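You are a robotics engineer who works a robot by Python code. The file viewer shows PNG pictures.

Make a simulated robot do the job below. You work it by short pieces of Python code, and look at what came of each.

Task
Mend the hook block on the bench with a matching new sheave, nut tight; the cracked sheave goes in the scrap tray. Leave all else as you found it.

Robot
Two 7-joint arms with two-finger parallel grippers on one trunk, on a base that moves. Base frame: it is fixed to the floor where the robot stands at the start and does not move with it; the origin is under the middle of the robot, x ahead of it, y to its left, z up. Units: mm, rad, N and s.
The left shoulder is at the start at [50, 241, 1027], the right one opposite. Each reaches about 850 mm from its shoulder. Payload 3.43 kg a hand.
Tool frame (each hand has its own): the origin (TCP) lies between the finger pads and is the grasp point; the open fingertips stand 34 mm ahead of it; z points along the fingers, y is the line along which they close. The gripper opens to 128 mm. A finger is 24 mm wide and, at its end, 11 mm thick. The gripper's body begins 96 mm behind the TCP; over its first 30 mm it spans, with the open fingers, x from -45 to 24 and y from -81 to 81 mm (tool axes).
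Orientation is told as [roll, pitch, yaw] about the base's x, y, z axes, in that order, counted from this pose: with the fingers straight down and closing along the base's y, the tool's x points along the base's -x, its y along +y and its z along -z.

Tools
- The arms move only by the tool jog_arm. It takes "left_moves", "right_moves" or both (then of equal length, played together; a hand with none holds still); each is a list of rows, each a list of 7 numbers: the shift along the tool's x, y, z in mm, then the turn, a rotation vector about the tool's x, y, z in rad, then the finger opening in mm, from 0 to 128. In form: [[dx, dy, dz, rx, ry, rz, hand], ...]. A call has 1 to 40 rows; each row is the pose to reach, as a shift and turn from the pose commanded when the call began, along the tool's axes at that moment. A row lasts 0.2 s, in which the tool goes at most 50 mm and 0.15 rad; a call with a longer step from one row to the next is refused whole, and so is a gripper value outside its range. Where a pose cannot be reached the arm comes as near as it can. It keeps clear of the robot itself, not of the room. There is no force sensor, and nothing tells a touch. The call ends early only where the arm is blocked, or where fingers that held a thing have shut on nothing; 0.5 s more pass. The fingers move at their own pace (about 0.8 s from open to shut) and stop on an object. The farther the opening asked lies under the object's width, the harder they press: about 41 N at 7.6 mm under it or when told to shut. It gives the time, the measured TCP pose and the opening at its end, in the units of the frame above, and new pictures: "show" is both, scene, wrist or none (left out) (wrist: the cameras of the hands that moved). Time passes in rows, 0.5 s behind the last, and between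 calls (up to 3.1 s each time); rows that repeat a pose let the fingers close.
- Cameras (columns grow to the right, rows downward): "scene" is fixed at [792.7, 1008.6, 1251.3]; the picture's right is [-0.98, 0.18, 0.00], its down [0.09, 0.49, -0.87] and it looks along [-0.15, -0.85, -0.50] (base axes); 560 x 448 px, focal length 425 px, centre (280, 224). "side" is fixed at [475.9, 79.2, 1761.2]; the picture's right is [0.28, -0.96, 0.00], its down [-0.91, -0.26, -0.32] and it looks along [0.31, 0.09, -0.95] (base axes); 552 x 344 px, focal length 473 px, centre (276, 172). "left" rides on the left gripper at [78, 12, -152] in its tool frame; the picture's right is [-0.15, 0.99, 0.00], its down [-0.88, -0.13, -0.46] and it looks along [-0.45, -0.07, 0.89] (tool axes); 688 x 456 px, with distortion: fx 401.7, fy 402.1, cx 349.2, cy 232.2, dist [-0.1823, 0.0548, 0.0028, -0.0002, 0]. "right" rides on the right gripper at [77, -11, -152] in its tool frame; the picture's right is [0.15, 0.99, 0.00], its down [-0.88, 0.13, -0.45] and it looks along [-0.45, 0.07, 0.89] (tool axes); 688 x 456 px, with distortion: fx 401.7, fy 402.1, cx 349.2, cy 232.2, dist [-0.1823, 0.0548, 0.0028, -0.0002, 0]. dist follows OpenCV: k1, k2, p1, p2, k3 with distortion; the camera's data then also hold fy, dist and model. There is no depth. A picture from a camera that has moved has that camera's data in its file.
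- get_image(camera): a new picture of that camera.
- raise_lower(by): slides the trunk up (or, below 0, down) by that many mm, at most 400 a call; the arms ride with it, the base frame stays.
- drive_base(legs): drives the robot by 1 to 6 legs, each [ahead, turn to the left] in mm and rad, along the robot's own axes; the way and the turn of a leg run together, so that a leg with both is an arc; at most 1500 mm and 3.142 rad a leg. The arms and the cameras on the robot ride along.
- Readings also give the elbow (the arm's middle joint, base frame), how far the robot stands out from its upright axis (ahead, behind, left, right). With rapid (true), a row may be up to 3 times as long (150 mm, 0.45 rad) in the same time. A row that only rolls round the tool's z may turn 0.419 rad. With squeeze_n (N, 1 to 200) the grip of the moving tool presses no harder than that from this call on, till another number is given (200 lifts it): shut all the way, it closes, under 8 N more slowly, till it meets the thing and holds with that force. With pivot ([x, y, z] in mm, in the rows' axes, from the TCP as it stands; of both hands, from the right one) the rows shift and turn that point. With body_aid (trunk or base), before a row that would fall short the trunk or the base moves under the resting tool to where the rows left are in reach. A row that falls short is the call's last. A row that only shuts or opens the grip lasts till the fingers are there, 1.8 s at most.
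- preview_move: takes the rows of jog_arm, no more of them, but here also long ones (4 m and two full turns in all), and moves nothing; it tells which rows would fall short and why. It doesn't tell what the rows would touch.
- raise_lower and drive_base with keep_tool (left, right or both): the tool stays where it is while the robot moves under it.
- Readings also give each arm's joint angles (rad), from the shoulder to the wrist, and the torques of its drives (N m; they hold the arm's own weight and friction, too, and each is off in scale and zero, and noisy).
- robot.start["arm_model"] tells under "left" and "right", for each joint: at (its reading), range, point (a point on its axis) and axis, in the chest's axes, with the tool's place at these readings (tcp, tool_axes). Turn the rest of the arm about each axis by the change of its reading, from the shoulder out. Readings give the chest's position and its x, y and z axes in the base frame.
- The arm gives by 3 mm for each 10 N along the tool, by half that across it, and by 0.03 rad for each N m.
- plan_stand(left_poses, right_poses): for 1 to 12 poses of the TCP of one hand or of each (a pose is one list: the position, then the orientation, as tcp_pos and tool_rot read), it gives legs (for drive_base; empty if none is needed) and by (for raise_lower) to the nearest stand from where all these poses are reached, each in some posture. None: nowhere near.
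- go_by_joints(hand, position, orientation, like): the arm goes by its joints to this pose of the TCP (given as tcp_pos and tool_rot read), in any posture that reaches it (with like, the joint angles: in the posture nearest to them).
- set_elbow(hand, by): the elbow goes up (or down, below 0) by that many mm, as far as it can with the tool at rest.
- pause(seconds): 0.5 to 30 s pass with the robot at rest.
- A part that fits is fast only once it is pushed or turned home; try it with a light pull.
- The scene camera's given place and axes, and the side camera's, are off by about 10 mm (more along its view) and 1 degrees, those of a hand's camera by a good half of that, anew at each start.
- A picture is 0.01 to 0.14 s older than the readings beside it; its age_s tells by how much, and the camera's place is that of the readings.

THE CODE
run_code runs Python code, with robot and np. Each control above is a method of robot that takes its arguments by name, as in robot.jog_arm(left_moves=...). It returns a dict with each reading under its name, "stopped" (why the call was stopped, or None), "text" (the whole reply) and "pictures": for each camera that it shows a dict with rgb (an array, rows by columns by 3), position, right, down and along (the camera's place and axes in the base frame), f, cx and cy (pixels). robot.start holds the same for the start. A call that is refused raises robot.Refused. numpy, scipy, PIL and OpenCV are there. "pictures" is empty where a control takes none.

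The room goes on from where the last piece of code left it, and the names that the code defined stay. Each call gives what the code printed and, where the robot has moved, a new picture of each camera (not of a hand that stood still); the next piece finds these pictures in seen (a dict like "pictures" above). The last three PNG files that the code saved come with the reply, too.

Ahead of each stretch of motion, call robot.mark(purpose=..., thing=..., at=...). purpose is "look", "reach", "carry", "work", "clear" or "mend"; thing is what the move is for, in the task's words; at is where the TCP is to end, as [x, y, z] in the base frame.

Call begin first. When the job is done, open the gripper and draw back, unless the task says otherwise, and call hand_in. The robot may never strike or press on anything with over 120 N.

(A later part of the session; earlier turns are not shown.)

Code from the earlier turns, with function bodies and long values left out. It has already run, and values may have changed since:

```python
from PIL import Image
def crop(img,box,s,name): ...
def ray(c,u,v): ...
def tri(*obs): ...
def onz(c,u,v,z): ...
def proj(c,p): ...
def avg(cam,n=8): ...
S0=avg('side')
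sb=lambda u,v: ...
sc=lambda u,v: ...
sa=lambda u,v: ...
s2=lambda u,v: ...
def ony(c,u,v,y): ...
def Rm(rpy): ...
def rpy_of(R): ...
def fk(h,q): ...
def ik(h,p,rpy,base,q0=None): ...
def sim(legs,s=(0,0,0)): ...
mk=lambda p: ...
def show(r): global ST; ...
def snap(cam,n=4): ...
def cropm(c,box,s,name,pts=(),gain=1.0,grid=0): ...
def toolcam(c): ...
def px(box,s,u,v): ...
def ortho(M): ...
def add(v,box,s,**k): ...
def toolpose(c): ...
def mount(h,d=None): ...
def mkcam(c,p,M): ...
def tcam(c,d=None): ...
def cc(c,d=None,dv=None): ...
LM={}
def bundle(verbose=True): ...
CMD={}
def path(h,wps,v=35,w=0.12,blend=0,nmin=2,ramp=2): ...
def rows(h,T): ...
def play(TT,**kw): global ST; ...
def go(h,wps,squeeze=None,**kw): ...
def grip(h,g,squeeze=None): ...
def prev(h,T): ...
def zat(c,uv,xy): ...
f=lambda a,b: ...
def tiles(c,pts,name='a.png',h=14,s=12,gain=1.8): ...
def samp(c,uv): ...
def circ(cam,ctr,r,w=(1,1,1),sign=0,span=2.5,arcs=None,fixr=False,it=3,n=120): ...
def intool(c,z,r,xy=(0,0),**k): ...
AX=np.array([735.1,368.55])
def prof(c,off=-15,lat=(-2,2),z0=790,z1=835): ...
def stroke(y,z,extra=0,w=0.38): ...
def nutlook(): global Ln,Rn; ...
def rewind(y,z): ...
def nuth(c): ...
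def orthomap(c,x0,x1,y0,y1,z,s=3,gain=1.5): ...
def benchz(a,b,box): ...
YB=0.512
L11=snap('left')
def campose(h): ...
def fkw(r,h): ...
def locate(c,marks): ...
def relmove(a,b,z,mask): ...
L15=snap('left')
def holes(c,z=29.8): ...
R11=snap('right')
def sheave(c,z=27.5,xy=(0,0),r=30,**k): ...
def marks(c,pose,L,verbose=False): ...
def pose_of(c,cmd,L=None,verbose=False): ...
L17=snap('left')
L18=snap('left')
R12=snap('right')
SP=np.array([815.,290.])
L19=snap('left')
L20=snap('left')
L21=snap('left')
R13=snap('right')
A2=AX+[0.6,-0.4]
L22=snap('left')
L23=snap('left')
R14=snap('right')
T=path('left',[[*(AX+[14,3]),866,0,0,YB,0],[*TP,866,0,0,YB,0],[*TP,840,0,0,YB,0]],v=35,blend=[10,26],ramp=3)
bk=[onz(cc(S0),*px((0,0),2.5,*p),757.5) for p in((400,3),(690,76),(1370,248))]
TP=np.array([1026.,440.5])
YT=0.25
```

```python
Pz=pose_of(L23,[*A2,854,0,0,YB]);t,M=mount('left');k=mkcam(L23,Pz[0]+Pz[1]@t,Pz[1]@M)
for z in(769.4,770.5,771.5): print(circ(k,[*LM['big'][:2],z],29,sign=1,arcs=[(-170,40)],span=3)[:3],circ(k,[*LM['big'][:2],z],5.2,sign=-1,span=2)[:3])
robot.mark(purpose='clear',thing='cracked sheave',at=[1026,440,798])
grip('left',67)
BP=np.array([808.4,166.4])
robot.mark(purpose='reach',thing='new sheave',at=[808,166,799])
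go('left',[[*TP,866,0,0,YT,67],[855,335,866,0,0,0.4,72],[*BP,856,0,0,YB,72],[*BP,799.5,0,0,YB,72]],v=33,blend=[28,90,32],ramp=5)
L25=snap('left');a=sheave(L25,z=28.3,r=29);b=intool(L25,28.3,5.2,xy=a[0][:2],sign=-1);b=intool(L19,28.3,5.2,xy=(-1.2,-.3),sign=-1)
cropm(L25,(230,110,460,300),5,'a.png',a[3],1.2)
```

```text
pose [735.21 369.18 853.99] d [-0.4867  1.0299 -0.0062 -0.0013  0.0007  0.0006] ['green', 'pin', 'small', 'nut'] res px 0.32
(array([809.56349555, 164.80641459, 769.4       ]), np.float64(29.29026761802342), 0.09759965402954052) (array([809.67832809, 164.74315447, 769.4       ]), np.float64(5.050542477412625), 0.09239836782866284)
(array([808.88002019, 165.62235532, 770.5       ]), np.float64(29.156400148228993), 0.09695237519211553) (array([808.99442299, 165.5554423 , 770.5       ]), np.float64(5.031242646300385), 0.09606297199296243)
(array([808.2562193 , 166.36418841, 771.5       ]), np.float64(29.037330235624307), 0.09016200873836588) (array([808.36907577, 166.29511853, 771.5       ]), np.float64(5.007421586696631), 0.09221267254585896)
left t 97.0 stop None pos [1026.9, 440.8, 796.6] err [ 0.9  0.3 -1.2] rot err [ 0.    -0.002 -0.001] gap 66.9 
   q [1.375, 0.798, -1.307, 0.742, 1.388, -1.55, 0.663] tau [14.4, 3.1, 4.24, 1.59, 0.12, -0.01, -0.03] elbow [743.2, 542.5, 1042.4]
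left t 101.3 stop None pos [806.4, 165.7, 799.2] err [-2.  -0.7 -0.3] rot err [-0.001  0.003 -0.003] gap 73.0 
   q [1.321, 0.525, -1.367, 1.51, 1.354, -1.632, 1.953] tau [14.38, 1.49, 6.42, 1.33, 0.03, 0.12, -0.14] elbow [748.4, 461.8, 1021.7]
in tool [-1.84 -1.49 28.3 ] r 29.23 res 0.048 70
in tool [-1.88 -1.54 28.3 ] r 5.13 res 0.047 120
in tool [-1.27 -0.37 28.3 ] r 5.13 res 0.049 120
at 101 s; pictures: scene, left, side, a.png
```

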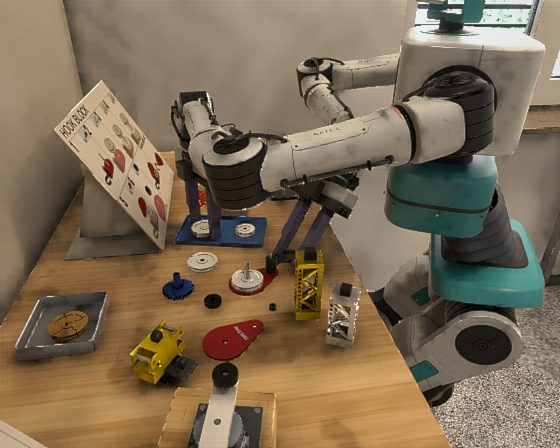

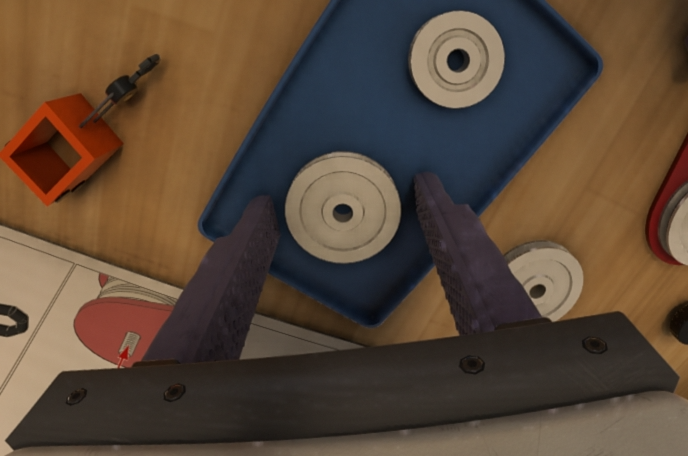

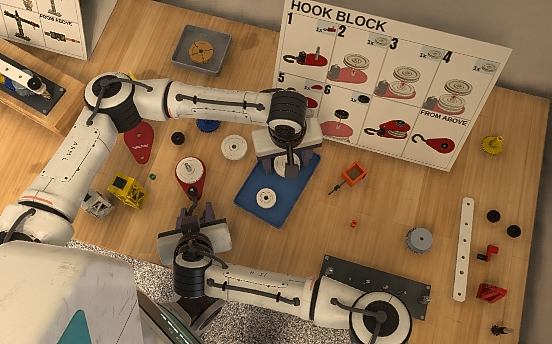

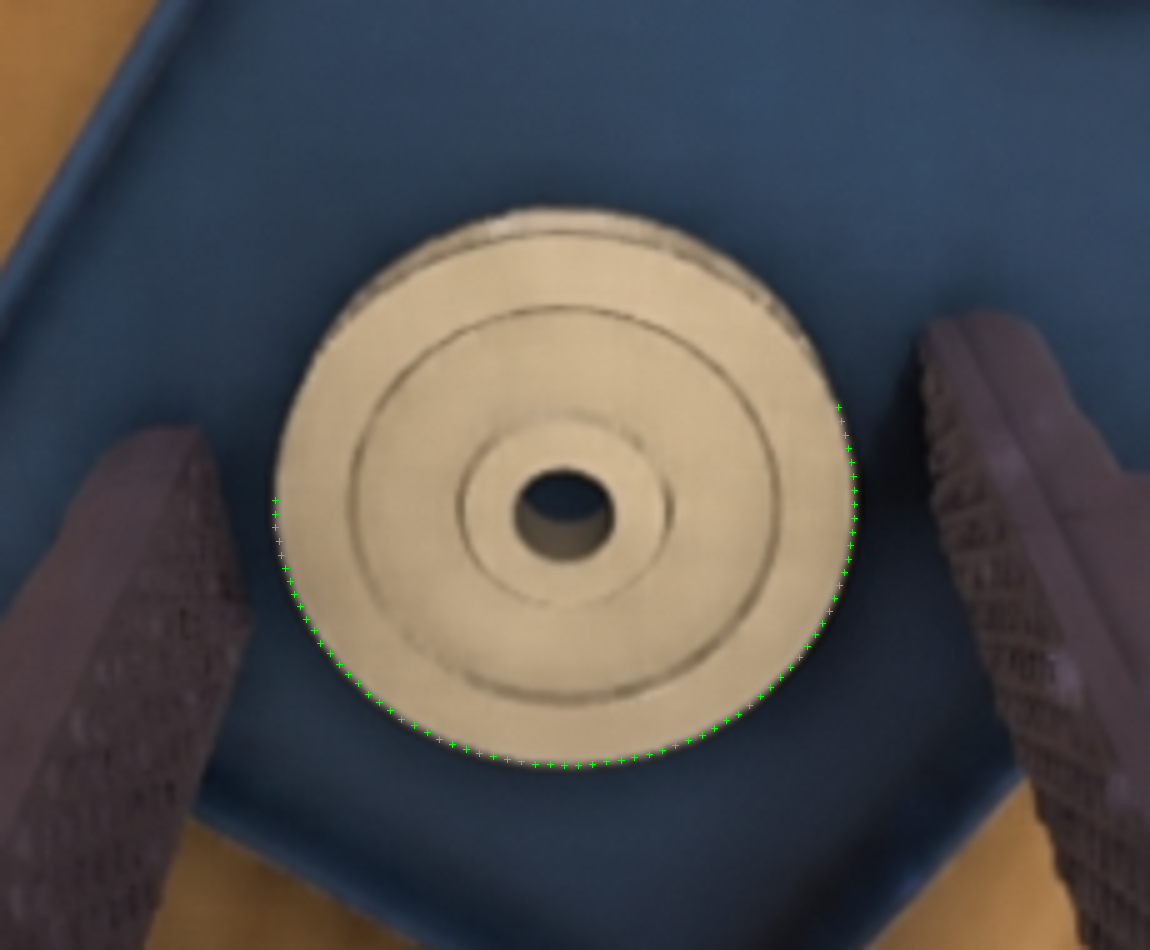

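```python
BP=BP+[1.0,-0.8]
play({'left':np.array([[*BP,799.9,0,0,YB,66],[*BP,799.9,0,0,YB,0]])},squeeze_n=20)
assert 55<ST['left_finger_gap']<59
robot.mark(purpose='carry',thing='new sheave',at=[735,369,810])
A3=np.array([735.0,368.0])
go('left',[[*BP,860,0,0,YB,0],[*A3,862,0,0,YB,0],[*A3,852,0,0,YB,0]],v=25,blend=[40,10],ramp=5)
L26=snap('left');R15=snap('right');Pz=pose_of(L26,CMD['left'],verbose=True)
def held(c,Pz,z=28.3):
    a=sheave(c,z=z,r=29,arcs=[(105,255)],sign=0,xy=(-1,-.3));b=intool(c,z,5.13,xy=a[0][:2],sign=0,span=1)
    w=Pz[0]+Pz[1]@(a[0]+[0,0,10]);print('bore foot at',w.round(2));return w
held(L26,Pz);held(L17,pose_of(L17,[*AX,819.2,0,0,YB]));held(L18,pose_of(L18,[*AX,854.7,0,0,YB]))
Image.fromarray(np.hstack([cropm(c,(275,270,395,385),6,None,gain=1.5) for c in(R12,R15)])).save('b.png')
Image.fromarray(np.hstack([cropm(c,(270,50,420,280),4.5,None,gain=1.4) for c in(L18,L26)])).save('a.png')
```

```text
left t 102.5 stop None pos [807.9, 165.6, 800.5] err [-1.5  0.   0.6] rot err [-0.001  0.003 -0.003] gap 56.6 
   q [1.325, 0.524, -1.367, 1.503, 1.356, -1.634, 1.946] tau [14.51, 1.11, 6.37, 1.45, 0.04, 0.02, -0.07] elbow [749.6, 460.5, 1024.0]
left t 106.0 stop None pos [734.9, 368.5, 852.9] err [-0.1  0.5  0.9] rot err [-0.001  0.003 -0.004] gap 56.6 
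   q [1.272, 1.229, -1.229, 2.225, 1.532, -1.679, 1.972] tau [8.49, 3.3, 5.73, 0.58, 0.01, 0.06, -0.07] elbow [685.0, 661.8, 1056.0]
   green [-0.01 -0.06  0.  ] 3.24 0.1 120
   pin [-0.   -0.03  0.  ] 1.52 0.09 120
   small [-0.03  0.03  0.  ] 5.09 0.05 120
   nut [-0.03  0.02  0.  ] 15 0.09 47
pose [734.77 368.16 851.88] d [-0.2346  0.1613 -0.1152 -0.0062  0.0035 -0.0036] ['green', 'pin', 'small', 'nut'] res px 0.09
in tool [-0.29 -0.45 28.3 ] r 28.89 res 0.06 47
in tool [-0.06 -0.47 28.3 ] r 5.17 res 0.049 120
bore foot at [735.1  367.67 813.59]
pose [734.44 368.79 819.79] d [-0.6566  0.2398  0.5876 -0.0035  0.0014 -0.0001] ['green', 'pin', 'small', 'nut'] res px 0.1
in tool [-1.25 -0.31 28.3 ] r 28.98 res 0.051 50
in tool [-1.31 -0.4  28.3 ] r 5.27 res 0.148 108
bore foot at [735.63 368.99 781.48]
pose [735.25 369.   855.02] d [ 0.1517  0.448   0.3222 -0.0032  0.0007 -0.0002] ['green', 'pin', 'small', 'nut'] res px 0.08
in tool [-1.32 -0.31 28.3 ] r 28.94 res 0.051 47
in tool [-1.29 -0.38 28.3 ] r 5.12 res 0.048 120
bore foot at [736.52 369.25 816.72]
at 106 s; pictures: scene, left, side, b.png, a.png
```

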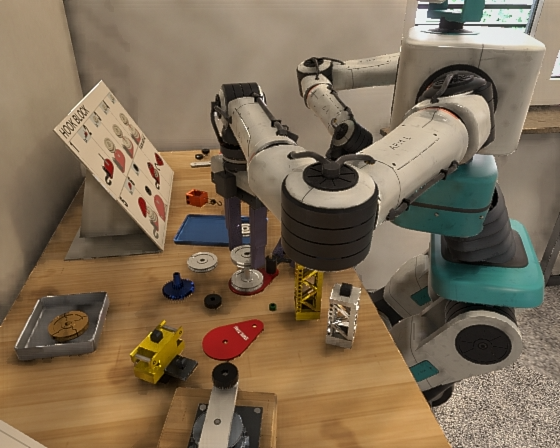

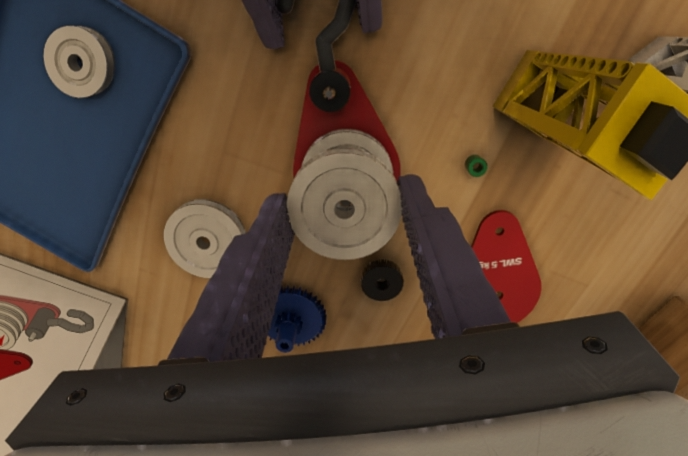

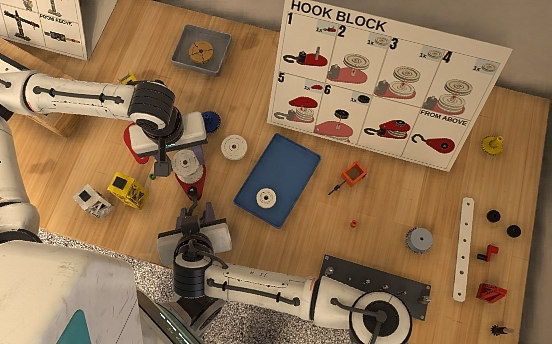

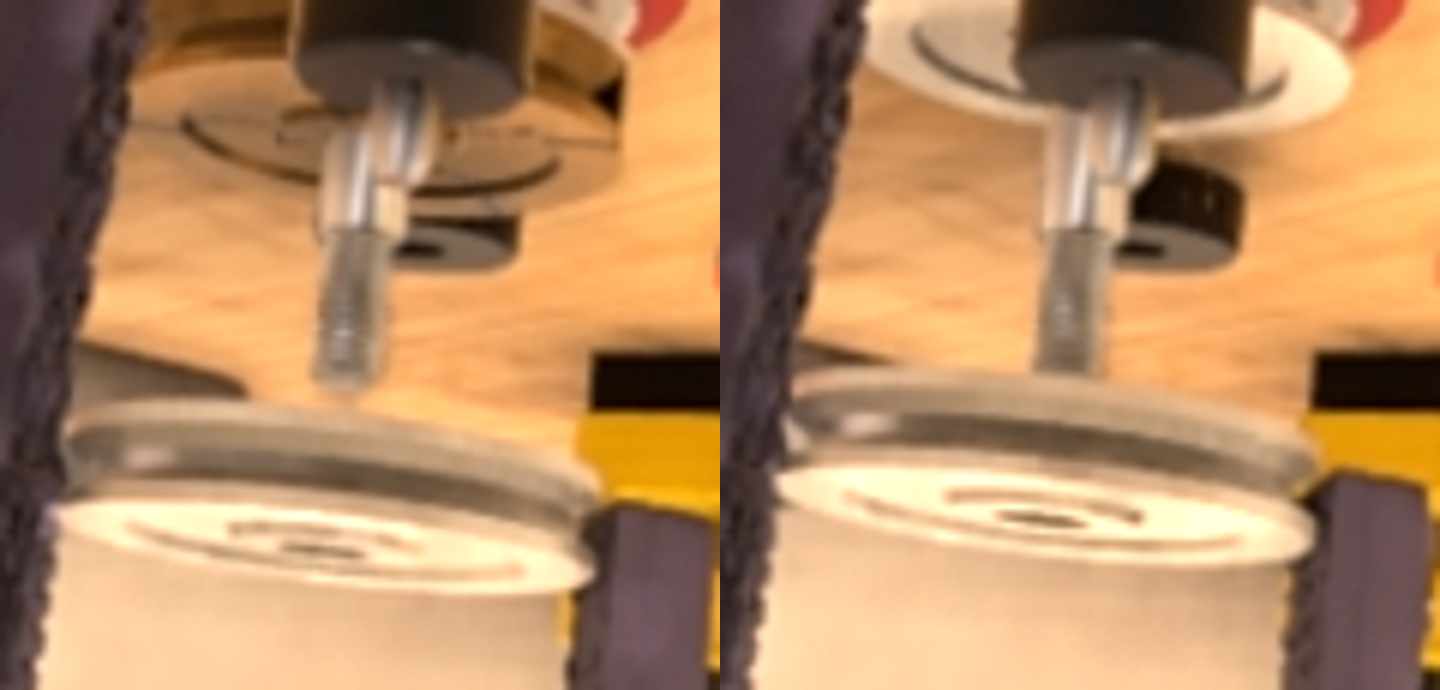

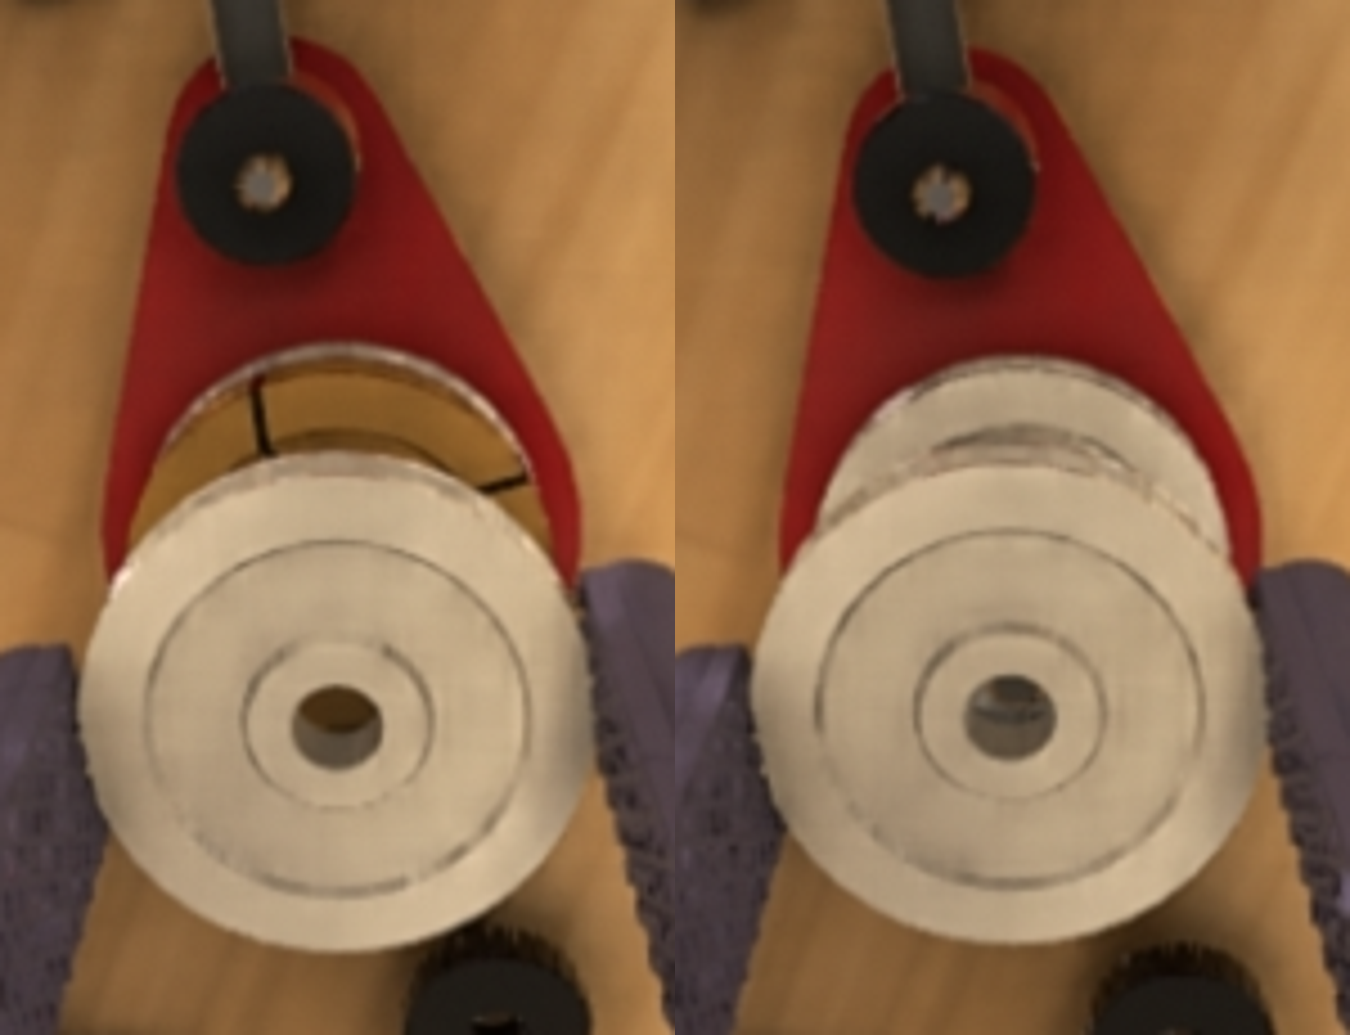

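```python
A3=A3+[0.6,1.2]
go('left',[[*A3,849.5,0,0,YB,0],[*A3,826.5,0,0,YB,0]],v=4.5,blend=1.5)
L27=snap('left');R16=snap('right');Pz=pose_of(L27,CMD['left']);held(L27,Pz)
cropm(R16,(260,230,430,400),5,'b.png',gain=1.5);cropm(L27,(270,130,420,280),6,'a.png',gain=1.4)
```

```text
left t 107.9 stop None pos [735.1, 368.3, 826.3] err [-0.5 -0.9 -0.2] rot err [-0.001  0.003 -0.003] gap 56.6 
   q [1.215, 1.232, -1.26, 2.22, 1.466, -1.618, 1.96] tau [8.16, 3.57, 5.55, 0.75, 0.0, 0.06, -0.07] elbow [682.6, 663.8, 1047.7]
pose [735.83 369.19 825.87] d [ 0.2319 -0.0052 -0.6316 -0.0051  0.004  -0.003 ] ['green', 'pin', 'small', 'nut'] res px 0.09
in tool [-0.2  -0.43 28.3 ] r 28.96 res 0.05 50
in tool [ 0.03 -0.47 28.3 ] r 5.2 res 0.053 95
bore foot at [736.06 368.72 787.57]
at 108 s; pictures: scene, left, side, b.png, a.png
```

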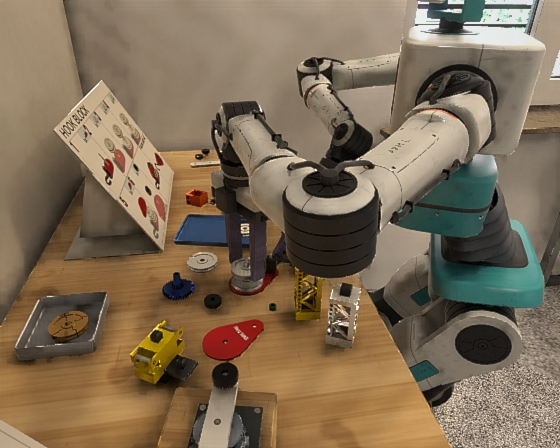

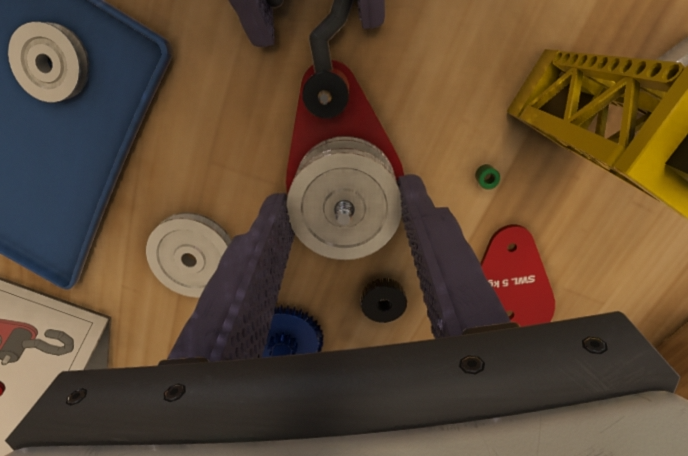

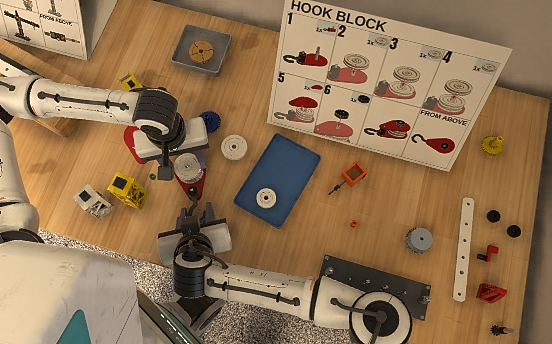

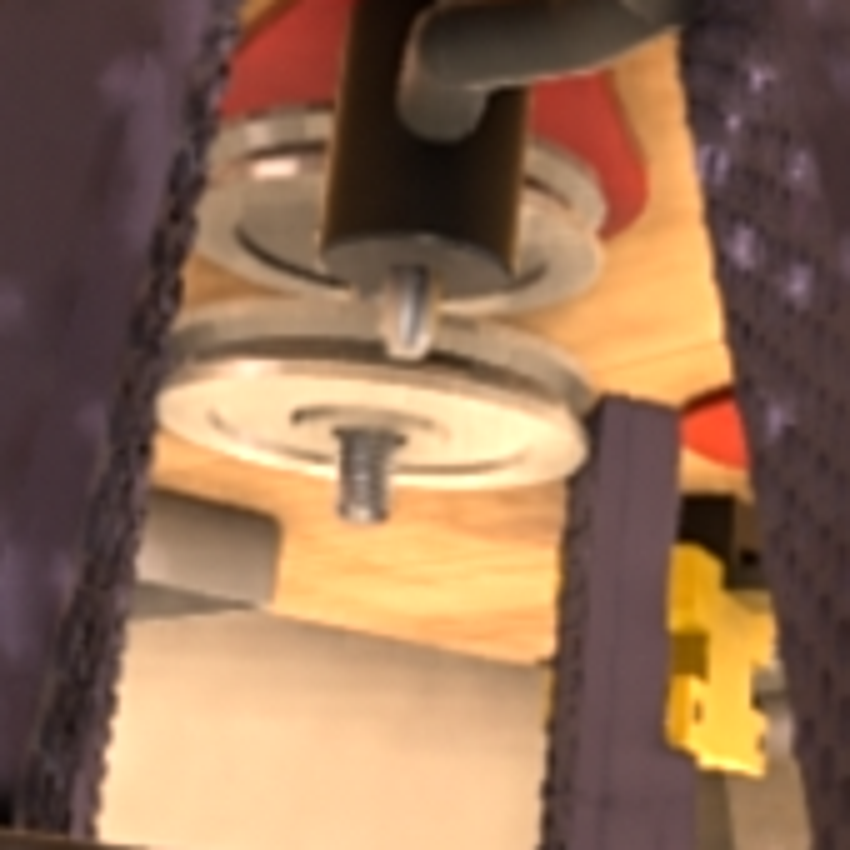

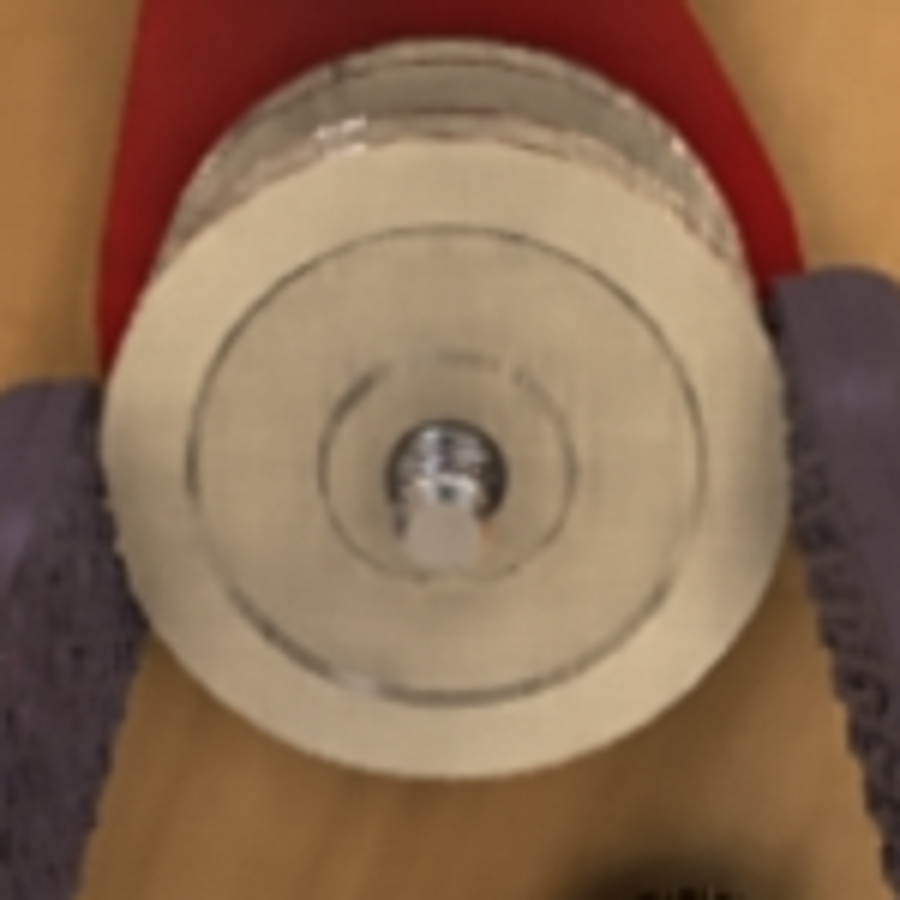

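```python
go('left',[[*(A3+[-.2,0]),809.0,0,0,YB,0]],v=5)
L28=snap('left');Pz=pose_of(L28,CMD['left']);w=held(L28,Pz)
assert w[2]<772.6
robot.mark(purpose='clear',thing='new sheave',at=[735,369,810])
a=CMD['left'].copy();a[2]=810;a[6]=70;play({'left':np.array([a,a])})
R17=snap('right')
robot.mark(purpose='reach',thing='top sheave',at=[815,290,796])
go('left',[[*A3,860,0,0,YB,72],[*SP,856,0,0,YB,72],[*(SP+[.6,.1]),796,0,0,YB,72]],v=24,blend=[14,32],ramp=4)
L29=snap('left');a=sheave(L29,z=28.3,r=29)
cropm(R17,(260,210,430,380),5,'b.png',gain=1.5)
```

```text
left t 109.4 stop None pos [735.9, 370.1, 811.6] err [0.5 0.9 2.6] rot err [-0.002  0.002 -0.003] gap 56.6 
   q [1.178, 1.236, -1.279, 2.217, 1.424, -1.581, 1.957] tau [7.43, 3.44, 4.8, 0.64, 0.02, -0.07, -0.05] elbow [680.0, 663.7, 1046.3]
pose [735.43 369.69 809.87] d [ 0.0301  0.4891  0.8709 -0.002   0.0098 -0.002 ] ['green', 'pin', 'small', 'nut'] res px 0.32
in tool [-0.23 -0.43 28.3 ] r 28.95 res 0.053 50
in tool [ 0.23 -0.77 28.3 ] r 4.84 res 0.236 96
bore foot at [735.47 369.35 771.57]
left t 110.0 stop None pos [735.8, 370.2, 811.5] err [0.4 1.  1.5] rot err [-0.002  0.002 -0.003] gap 70.6 
   q [1.176, 1.236, -1.279, 2.217, 1.424, -1.581, 1.957] tau [8.17, 3.65, 5.7, 0.95, 0.06, -0.01, -0.07] elbow [680.0, 663.7, 1046.3]
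left t 113.1 stop None pos [816.1, 289.9, 796.2] err [ 0.5 -0.2  0.2] rot err [-0.001  0.003 -0.004] gap 70.6 
   q [1.258, 0.909, -1.333, 1.787, 1.386, -1.599, 1.848] tau [11.73, 2.97, 6.56, 1.73, 0.0, 0.11, -0.05] elbow [729.7, 575.7, 1027.3]
in tool [-0.38  0.13 28.3 ] r 29.03 res 0.046 70
at 113 s; pictures: scene, left, side, b.png
```

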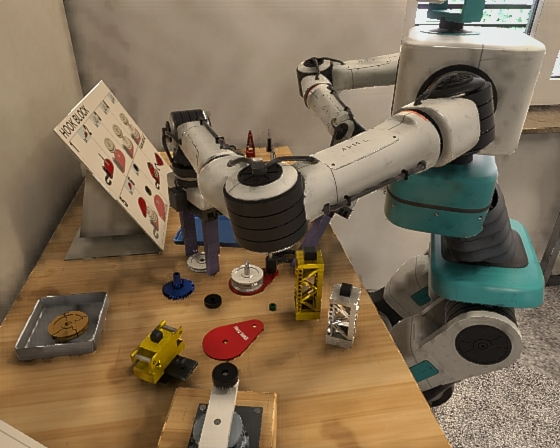

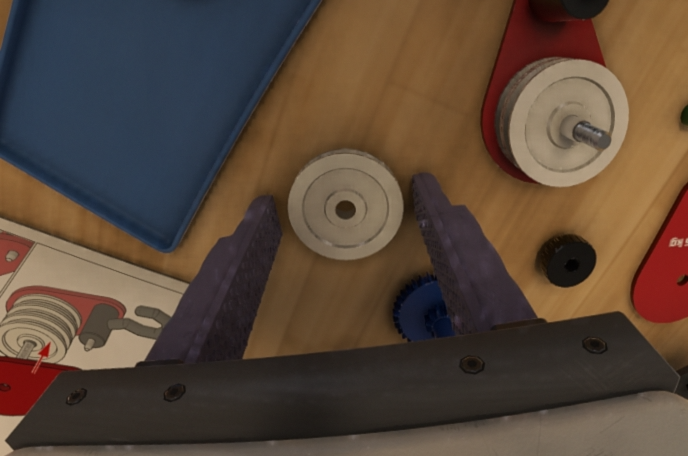

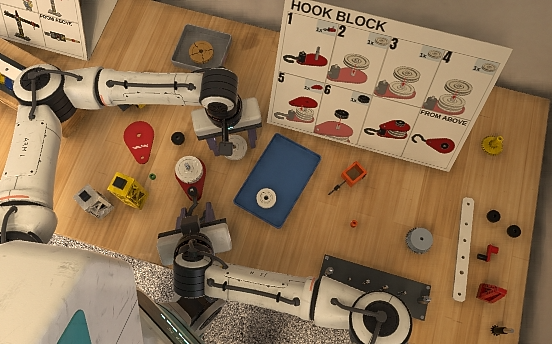

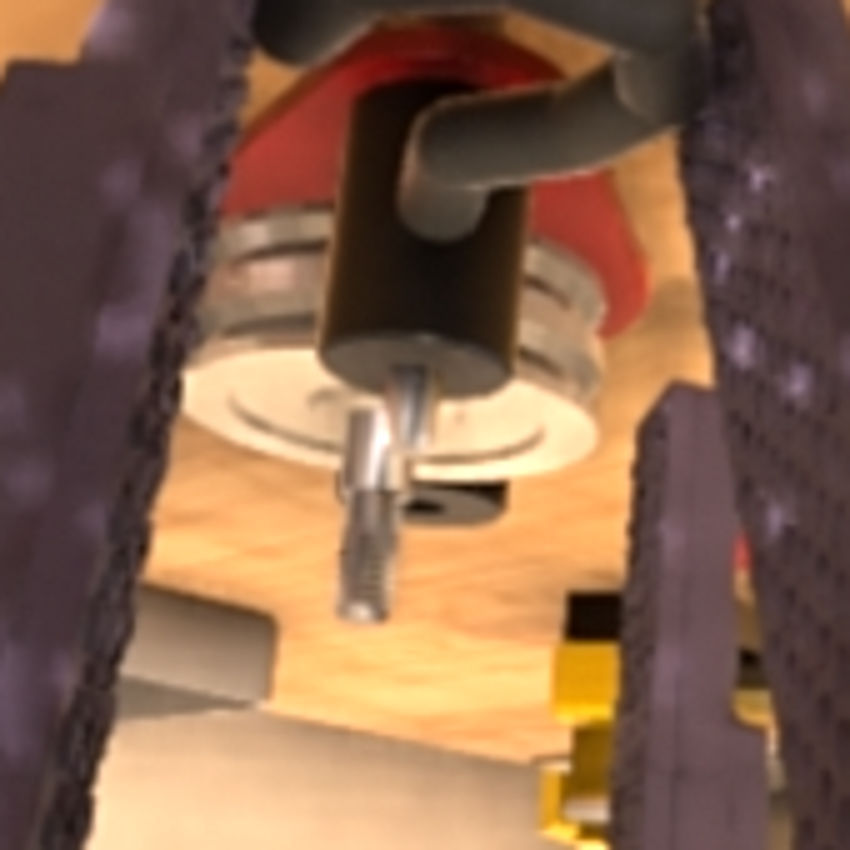

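```python
grip('left',0,squeeze=20)
assert 55<ST['left_finger_gap']<59
robot.mark(purpose='carry',thing='top sheave',at=[735,369,820])
A3=np.array([735.3,369.0])
go('left',[[*CMD['left'][:2],860,0,0,YB,0],[*A3,862,0,0,YB,0],[*A3,852,0,0,YB,0]],v=22,blend=[28,10],ramp=5)
L30=snap('left');R18=snap('right');Pz=pose_of(L30,CMD['left'],verbose=True);w=held(L30,Pz)
Image.fromarray(np.hstack([cropm(c,(275,270,395,385),6,None,gain=1.5) for c in(R12,R18)])).save('b.png')
```

```text
left t 114.2 stop None pos [816.0, 290.1, 796.3] err [0.4 0.  0.3] rot err [-0.001  0.003 -0.004] gap 57.0 
   q [1.258, 0.909, -1.333, 1.787, 1.386, -1.6, 1.847] tau [11.78, 2.37, 6.48, 1.13, 0.05, 0.04, -0.06] elbow [729.7, 575.7, 1027.3]
left t 117.1 stop None pos [734.0, 368.7, 852.0] err [-1.3 -0.3  0. ] rot err [-0.001  0.005 -0.004] gap 57.0 
   q [1.276, 1.236, -1.241, 2.224, 1.529, -1.669, 1.965] tau [8.37, 2.39, 5.59, 0.38, 0.01, 0.08, -0.07] elbow [681.9, 664.5, 1056.0]
   green [ 0.06 -0.08  0.  ] 3.37 0.1 120
   pin [-0.05 -0.02  0.  ] 1.66 0.1 120
   small [-0.    0.02  0.  ] 5.11 0.05 120
   nut [-0.14  0.04  0.  ] 15 0.05 47
pose [735.4  369.96 850.99] d [ 0.097   0.9555 -1.0115 -0.0033  0.0054 -0.003 ] ['green', 'pin', 'small', 'nut'] res px 0.15
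in tool [-0.54 -0.38 28.3 ] r 28.94 res 0.047 48
in tool [-0.37 -0.39 28.3 ] r 5.15 res 0.049 120
bore foot at [735.85 369.77 812.69]
at 117 s; pictures: scene, left, side, b.png
```

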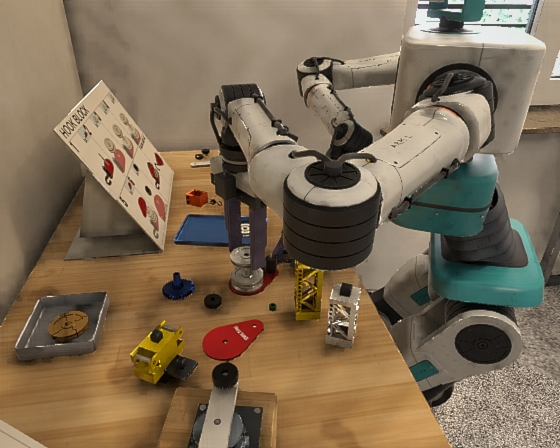

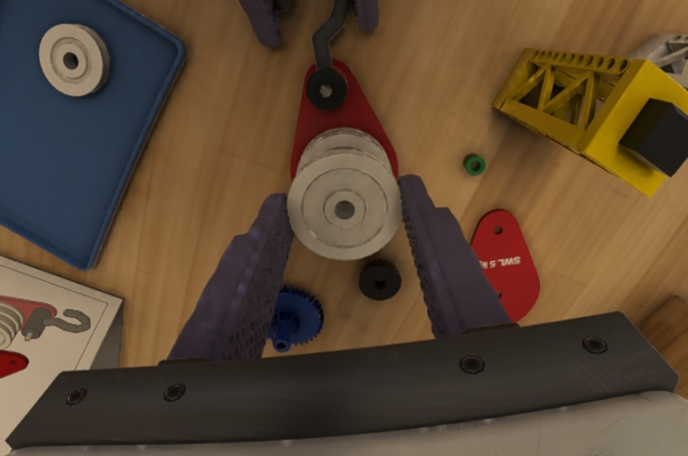

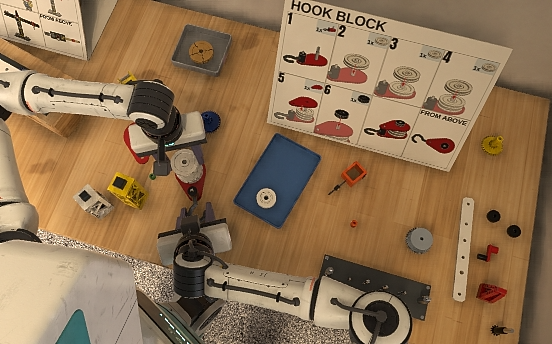

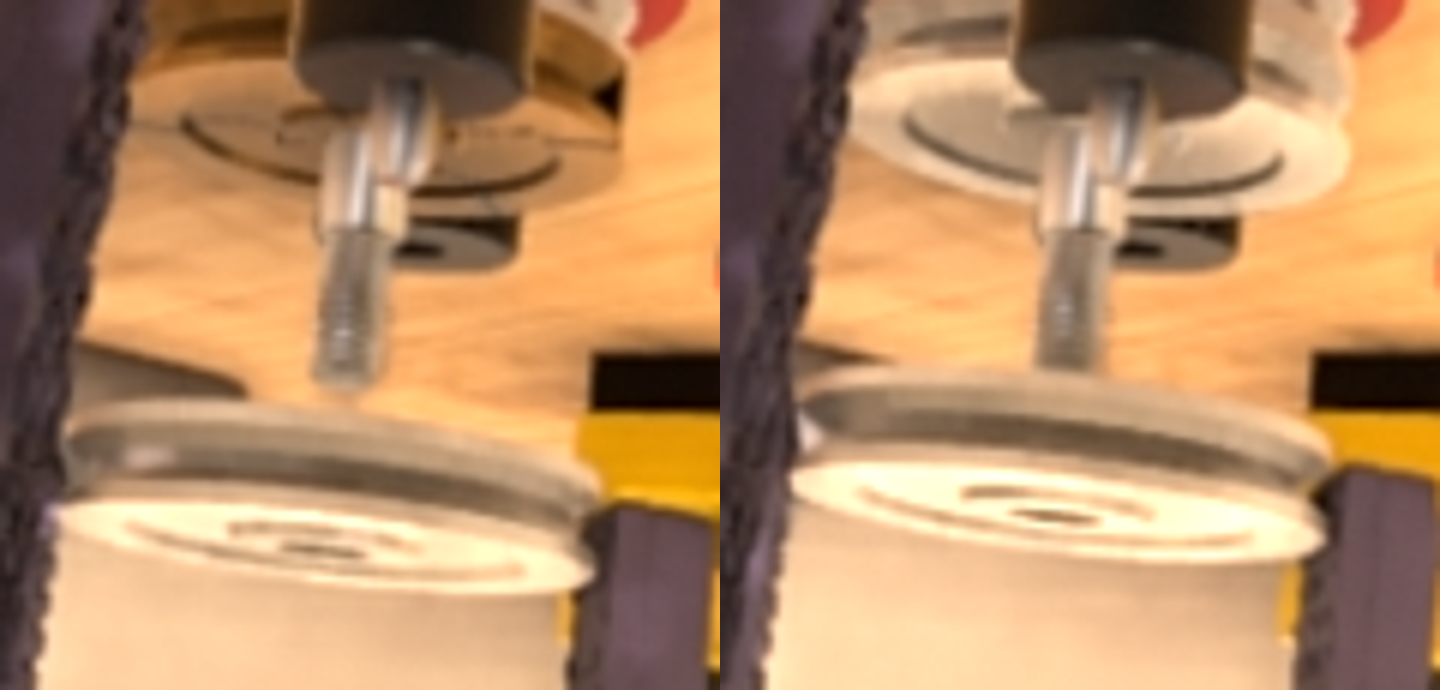

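```python
A3=A3+[-0.1,-0.7]
go('left',[[*A3,850,0,0,YB,0],[*A3,826.5,0,0,YB,0]],v=4.5,blend=1.5)
L31=snap('left');Pz=pose_of(L31,CMD['left']);w=held(L31,Pz)
if w[2]<789.5 and ST['left_joint torques'][2]>4.8:
    go('left',[[*A3,819.2,0,0,YB,0]],v=4.5)
    L32=snap('left');Pz=pose_of(L32,CMD['left']);w=held(L32,Pz)
R19=snap('right')
Image.fromarray(np.hstack([cropm(c,(275,240,395,355),6,None,gain=1.5) for c in(R11,R19)])).save('b.png')
```

```text
left t 119.0 stop None pos [735.4, 368.4, 825.7] err [ 0.2  0.1 -0.8] rot err [-0.001  0.003 -0.004] gap 57.0 
   q [1.218, 1.232, -1.272, 2.218, 1.463, -1.613, 1.962] tau [8.3, 3.67, 5.74, 1.09, -0.02, 0.07, -0.06] elbow [681.0, 663.3, 1051.8]
pose [735.59 369.01 825.44] d [ 0.3867  0.7093 -1.058  -0.0039  0.0069 -0.0033] ['green', 'pin', 'small', 'nut'] res px 0.2
in tool [-0.41 -0.37 28.3 ] r 29.04 res 0.046 50
in tool [-0.29 -0.4  28.3 ] r 5.17 res 0.052 98
bore foot at [735.86 368.73 787.14]
left t 120.0 stop None pos [736.2, 368.1, 820.0] err [ 1.  -0.2  0.8] rot err [-0.001  0.003 -0.004] gap 57.0 
   q [1.206, 1.232, -1.279, 2.217, 1.447, -1.597, 1.958] tau [6.99, 3.02, 4.86, 0.38, -0.15, 0.19, -0.1] elbow [683.3, 664.6, 1051.6]
pose [735.76 369.05 819.23] d [ 0.5641  0.7461  0.0296 -0.0045  0.0032 -0.003 ] ['green', 'pin', 'small', 'nut'] res px 0.12
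in tool [-0.42 -0.39 28.3 ] r 29.03 res 0.047 50
in tool [-0.53 -0.43 28.3 ] r 5.29 res 0.191 116
bore foot at [736.2  368.74 780.93]
at 120 s; pictures: scene, left, side, b.png
```

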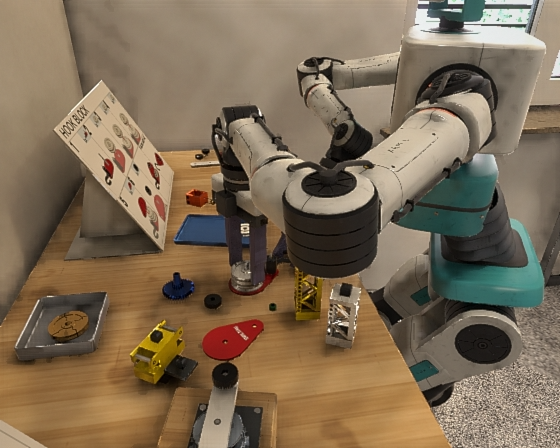

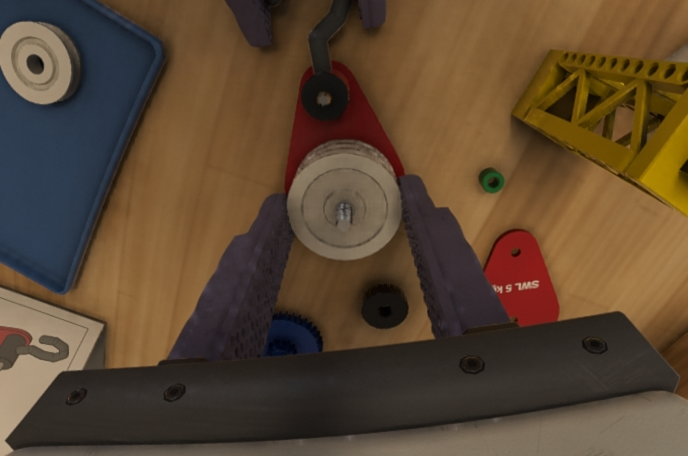

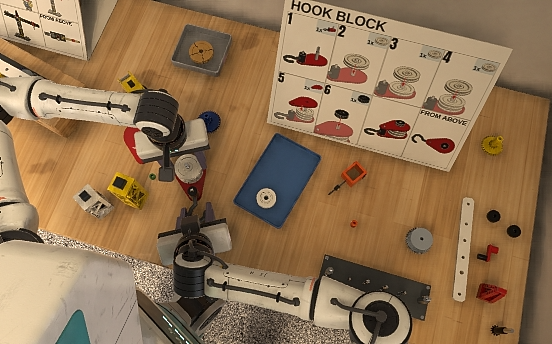

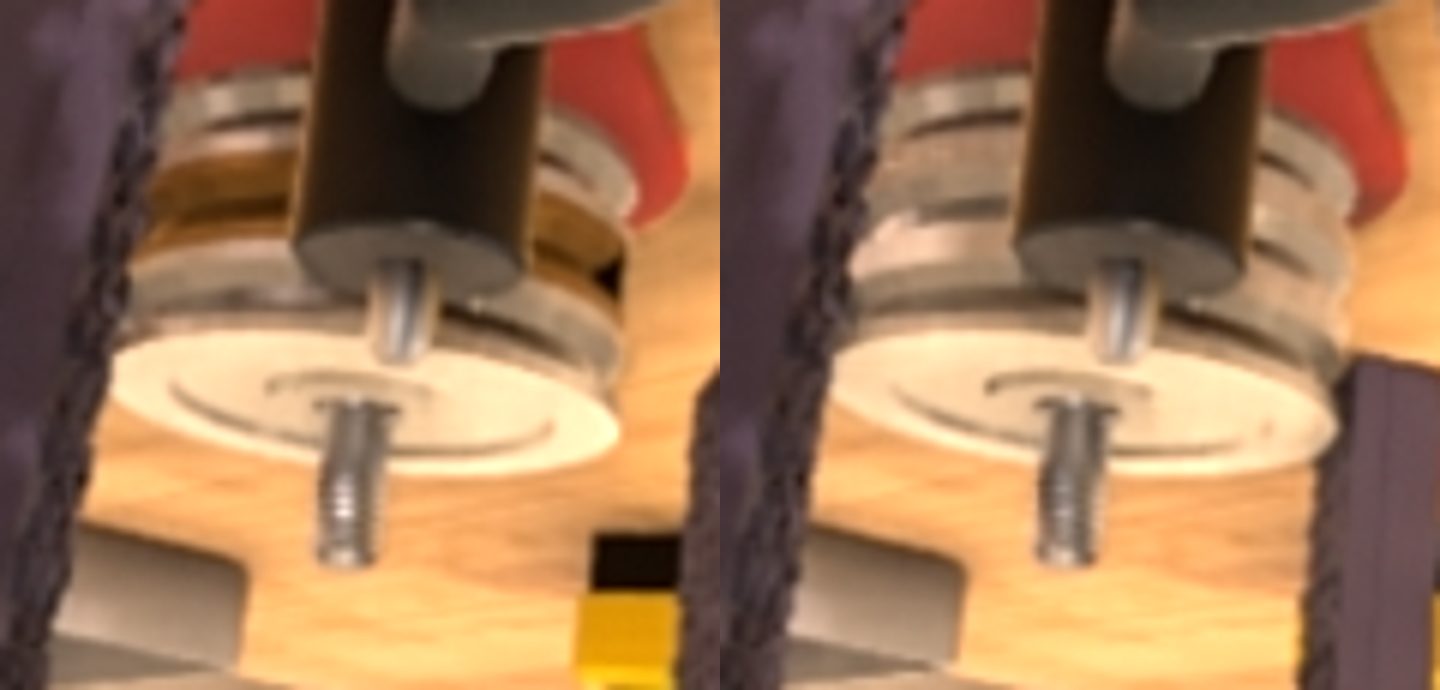

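```python
robot.mark(purpose='clear',thing='top sheave',at=[735,369,820])
a=CMD['left'].copy();a[2]=820;a[6]=76;play({'left':np.array([a,a])})
L33=snap('left');Pz33=pose_of(L33,CMD['left'])
robot.mark(purpose='reach',thing='top cheek of the hook block',at=[785,511,794])
C2=np.array([784.6,510.7])
go('left',[[*A3,860,0,0,YB,84],[*C2,856,0,0,YB,84],[*C2,795.3,0,0,YB,84]],v=24,blend=[14,34],ramp=5)
L34=snap('left');print(relmove(L15,L34,36,[(20,130,120,190),(480,10,680,200)]))
def cheek(c,z):
    a=intool(c,z,35,w=(1,-1,-1),sign=1,arcs=[(105,255)],xy=(-.8,0));h=holes(c,z);print('len',np.linalg.norm(h[1]-h[0]),'ang',np.arctan2(*(h[1]-a[0])[1::-1]));return a[0],h
cheek(L11,29.8);cheek(L15,32.2);cheek(L34,32.2)
```

```text
left t 121.0 stop None pos [736.3, 368.0, 820.0] err [ 1.1 -0.3  0. ] rot err [-0.002  0.002 -0.004] gap 75.8 
   q [1.206, 1.232, -1.279, 2.217, 1.445, -1.599, 1.958] tau [8.35, 3.85, 5.41, 1.05, 0.06, 0.06, -0.09] elbow [683.3, 664.6, 1051.6]
pose [735.93 369.01 819.11] d [ 0.7251  0.7136 -0.8924 -0.0051  0.0038 -0.0034] ['green', 'pin', 'small', 'nut'] res px 0.08
left t 124.4 stop None pos [783.7, 509.7, 795.4] err [-0.9 -1.   0.1] rot err [-0.002  0.002 -0.004] gap 83.1 
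   q [1.08, 1.62, -1.29, 2.066, 1.494, -1.375, 1.45] tau [5.98, 6.5, 6.31, 0.83, 0.17, -0.06, -0.09] elbow [594.7, 736.2, 1091.0]
[ 1.14158432  1.19419399 -1.41534022]
in tool [-0.88 -0.36 29.8 ] r 34.9 res 0.059 50
in tool [-0.17 -0.52 29.8 ] r 3.8 res 0.151 120
in tool [54.15 -0.94 29.8 ] r 3.03 res 0.103 120
len 54.32077005226468 ang -0.010503740921884362
in tool [-1.08  1.55 32.2 ] r 34.84 res 0.053 50
in tool [-0.45  1.68 32.2 ] r 3.71 res 0.105 120
in tool [54.85  1.35 32.2 ] r 3.11 res 0.094 120
len 55.29737390217879 ang -0.0035584284114949473
in tool [-2.02  0.46 32.2 ] r 34.55 res 0.047 50
in tool [-1.18  0.62 32.2 ] r 3.66 res 0.122 120
in tool [53.86  0.22 32.2 ] r 3.06 res 0.055 120
len 55.038340785349604 ang -0.004290825682321439
at 124 s; pictures: scene, left, side
```

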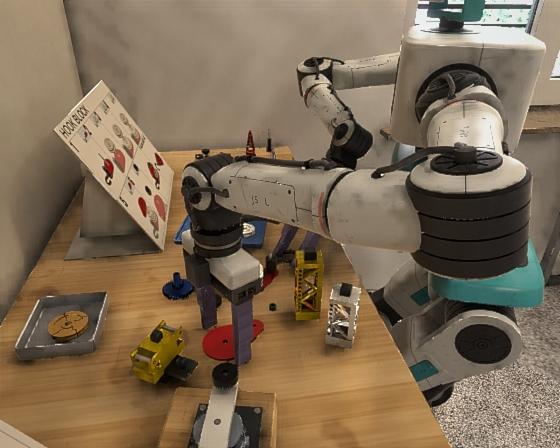

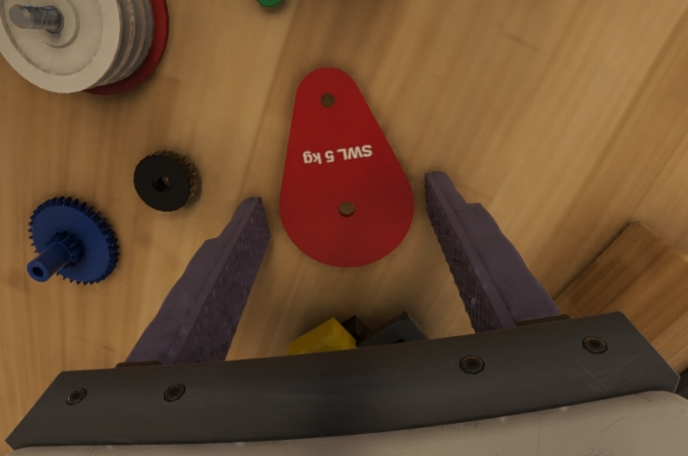

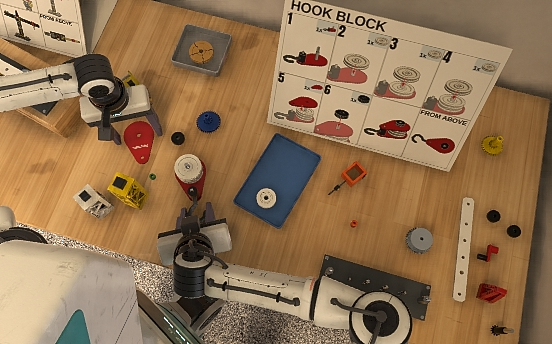

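```python
C2=C2+[1.1,1.4]
play({'left':np.array([[*C2,794.0,0,0,YB,78],[*C2,794.0,0,0,YB,0]])},squeeze_n=30)
L35=snap('left');print(relmove(L15,L35,36,[(20,130,120,190),(480,10,680,200)]));cheek(L35,32.2)
robot.mark(purpose='carry',thing='top cheek of the hook block',at=[735,369,828])
assert 67<ST['left_finger_gap']<71
go('left',[[*C2,810,0,0,YB,0]],v=8)
L36=snap('left');cheek(L36,32.2)
Image.fromarray(np.hstack([cropm(c,(250,50,440,290),3.5,None,gain=1.5) for c in(L35,L36)])).save('a.png')
```

```text
left t 126.0 stop None pos [785.0, 512.6, 794.4] err [-0.7  0.5  0.4] rot err [-0.003  0.001  0.   ] gap 68.9 
   q [1.077, 1.625, -1.292, 2.059, 1.496, -1.37, 1.445] tau [5.61, 5.67, 6.13, 0.31, 0.01, -0.13, -0.07] elbow [596.1, 736.3, 1091.3]
[-0.60394221  2.71939103 -0.29352153]
in tool [-0.38 -0.17 32.2 ] r 34.81 res 0.053 50
in tool [ 0.37 -0.11 32.2 ] r 3.78 res 0.147 120
in tool [55.39 -0.42 32.2 ] r 3.04 res 0.094 120
len 55.01823150519246 ang -0.0044850973201453
left t 127.1 stop None pos [785.4, 511.9, 811.0] err [-0.3 -0.2  1. ] rot err [-0.003  0.001  0.   ] gap 68.9 
   q [1.098, 1.635, -1.26, 2.072, 1.522, -1.412, 1.443] tau [6.26, 5.97, 6.46, 0.28, 0.13, 0.0, -0.09] elbow [593.7, 739.1, 1095.4]
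in tool [-0.53 -0.2  32.2 ] r 34.73 res 0.053 50
in tool [ 0.06 -0.01 32.2 ] r 3.48 res 0.145 120
in tool [55.09 -0.67 32.2 ] r 2.94 res 0.147 120
len 55.036315814863876 ang -0.008396349082227843
at 127 s; pictures: scene, left, side, a.png
```

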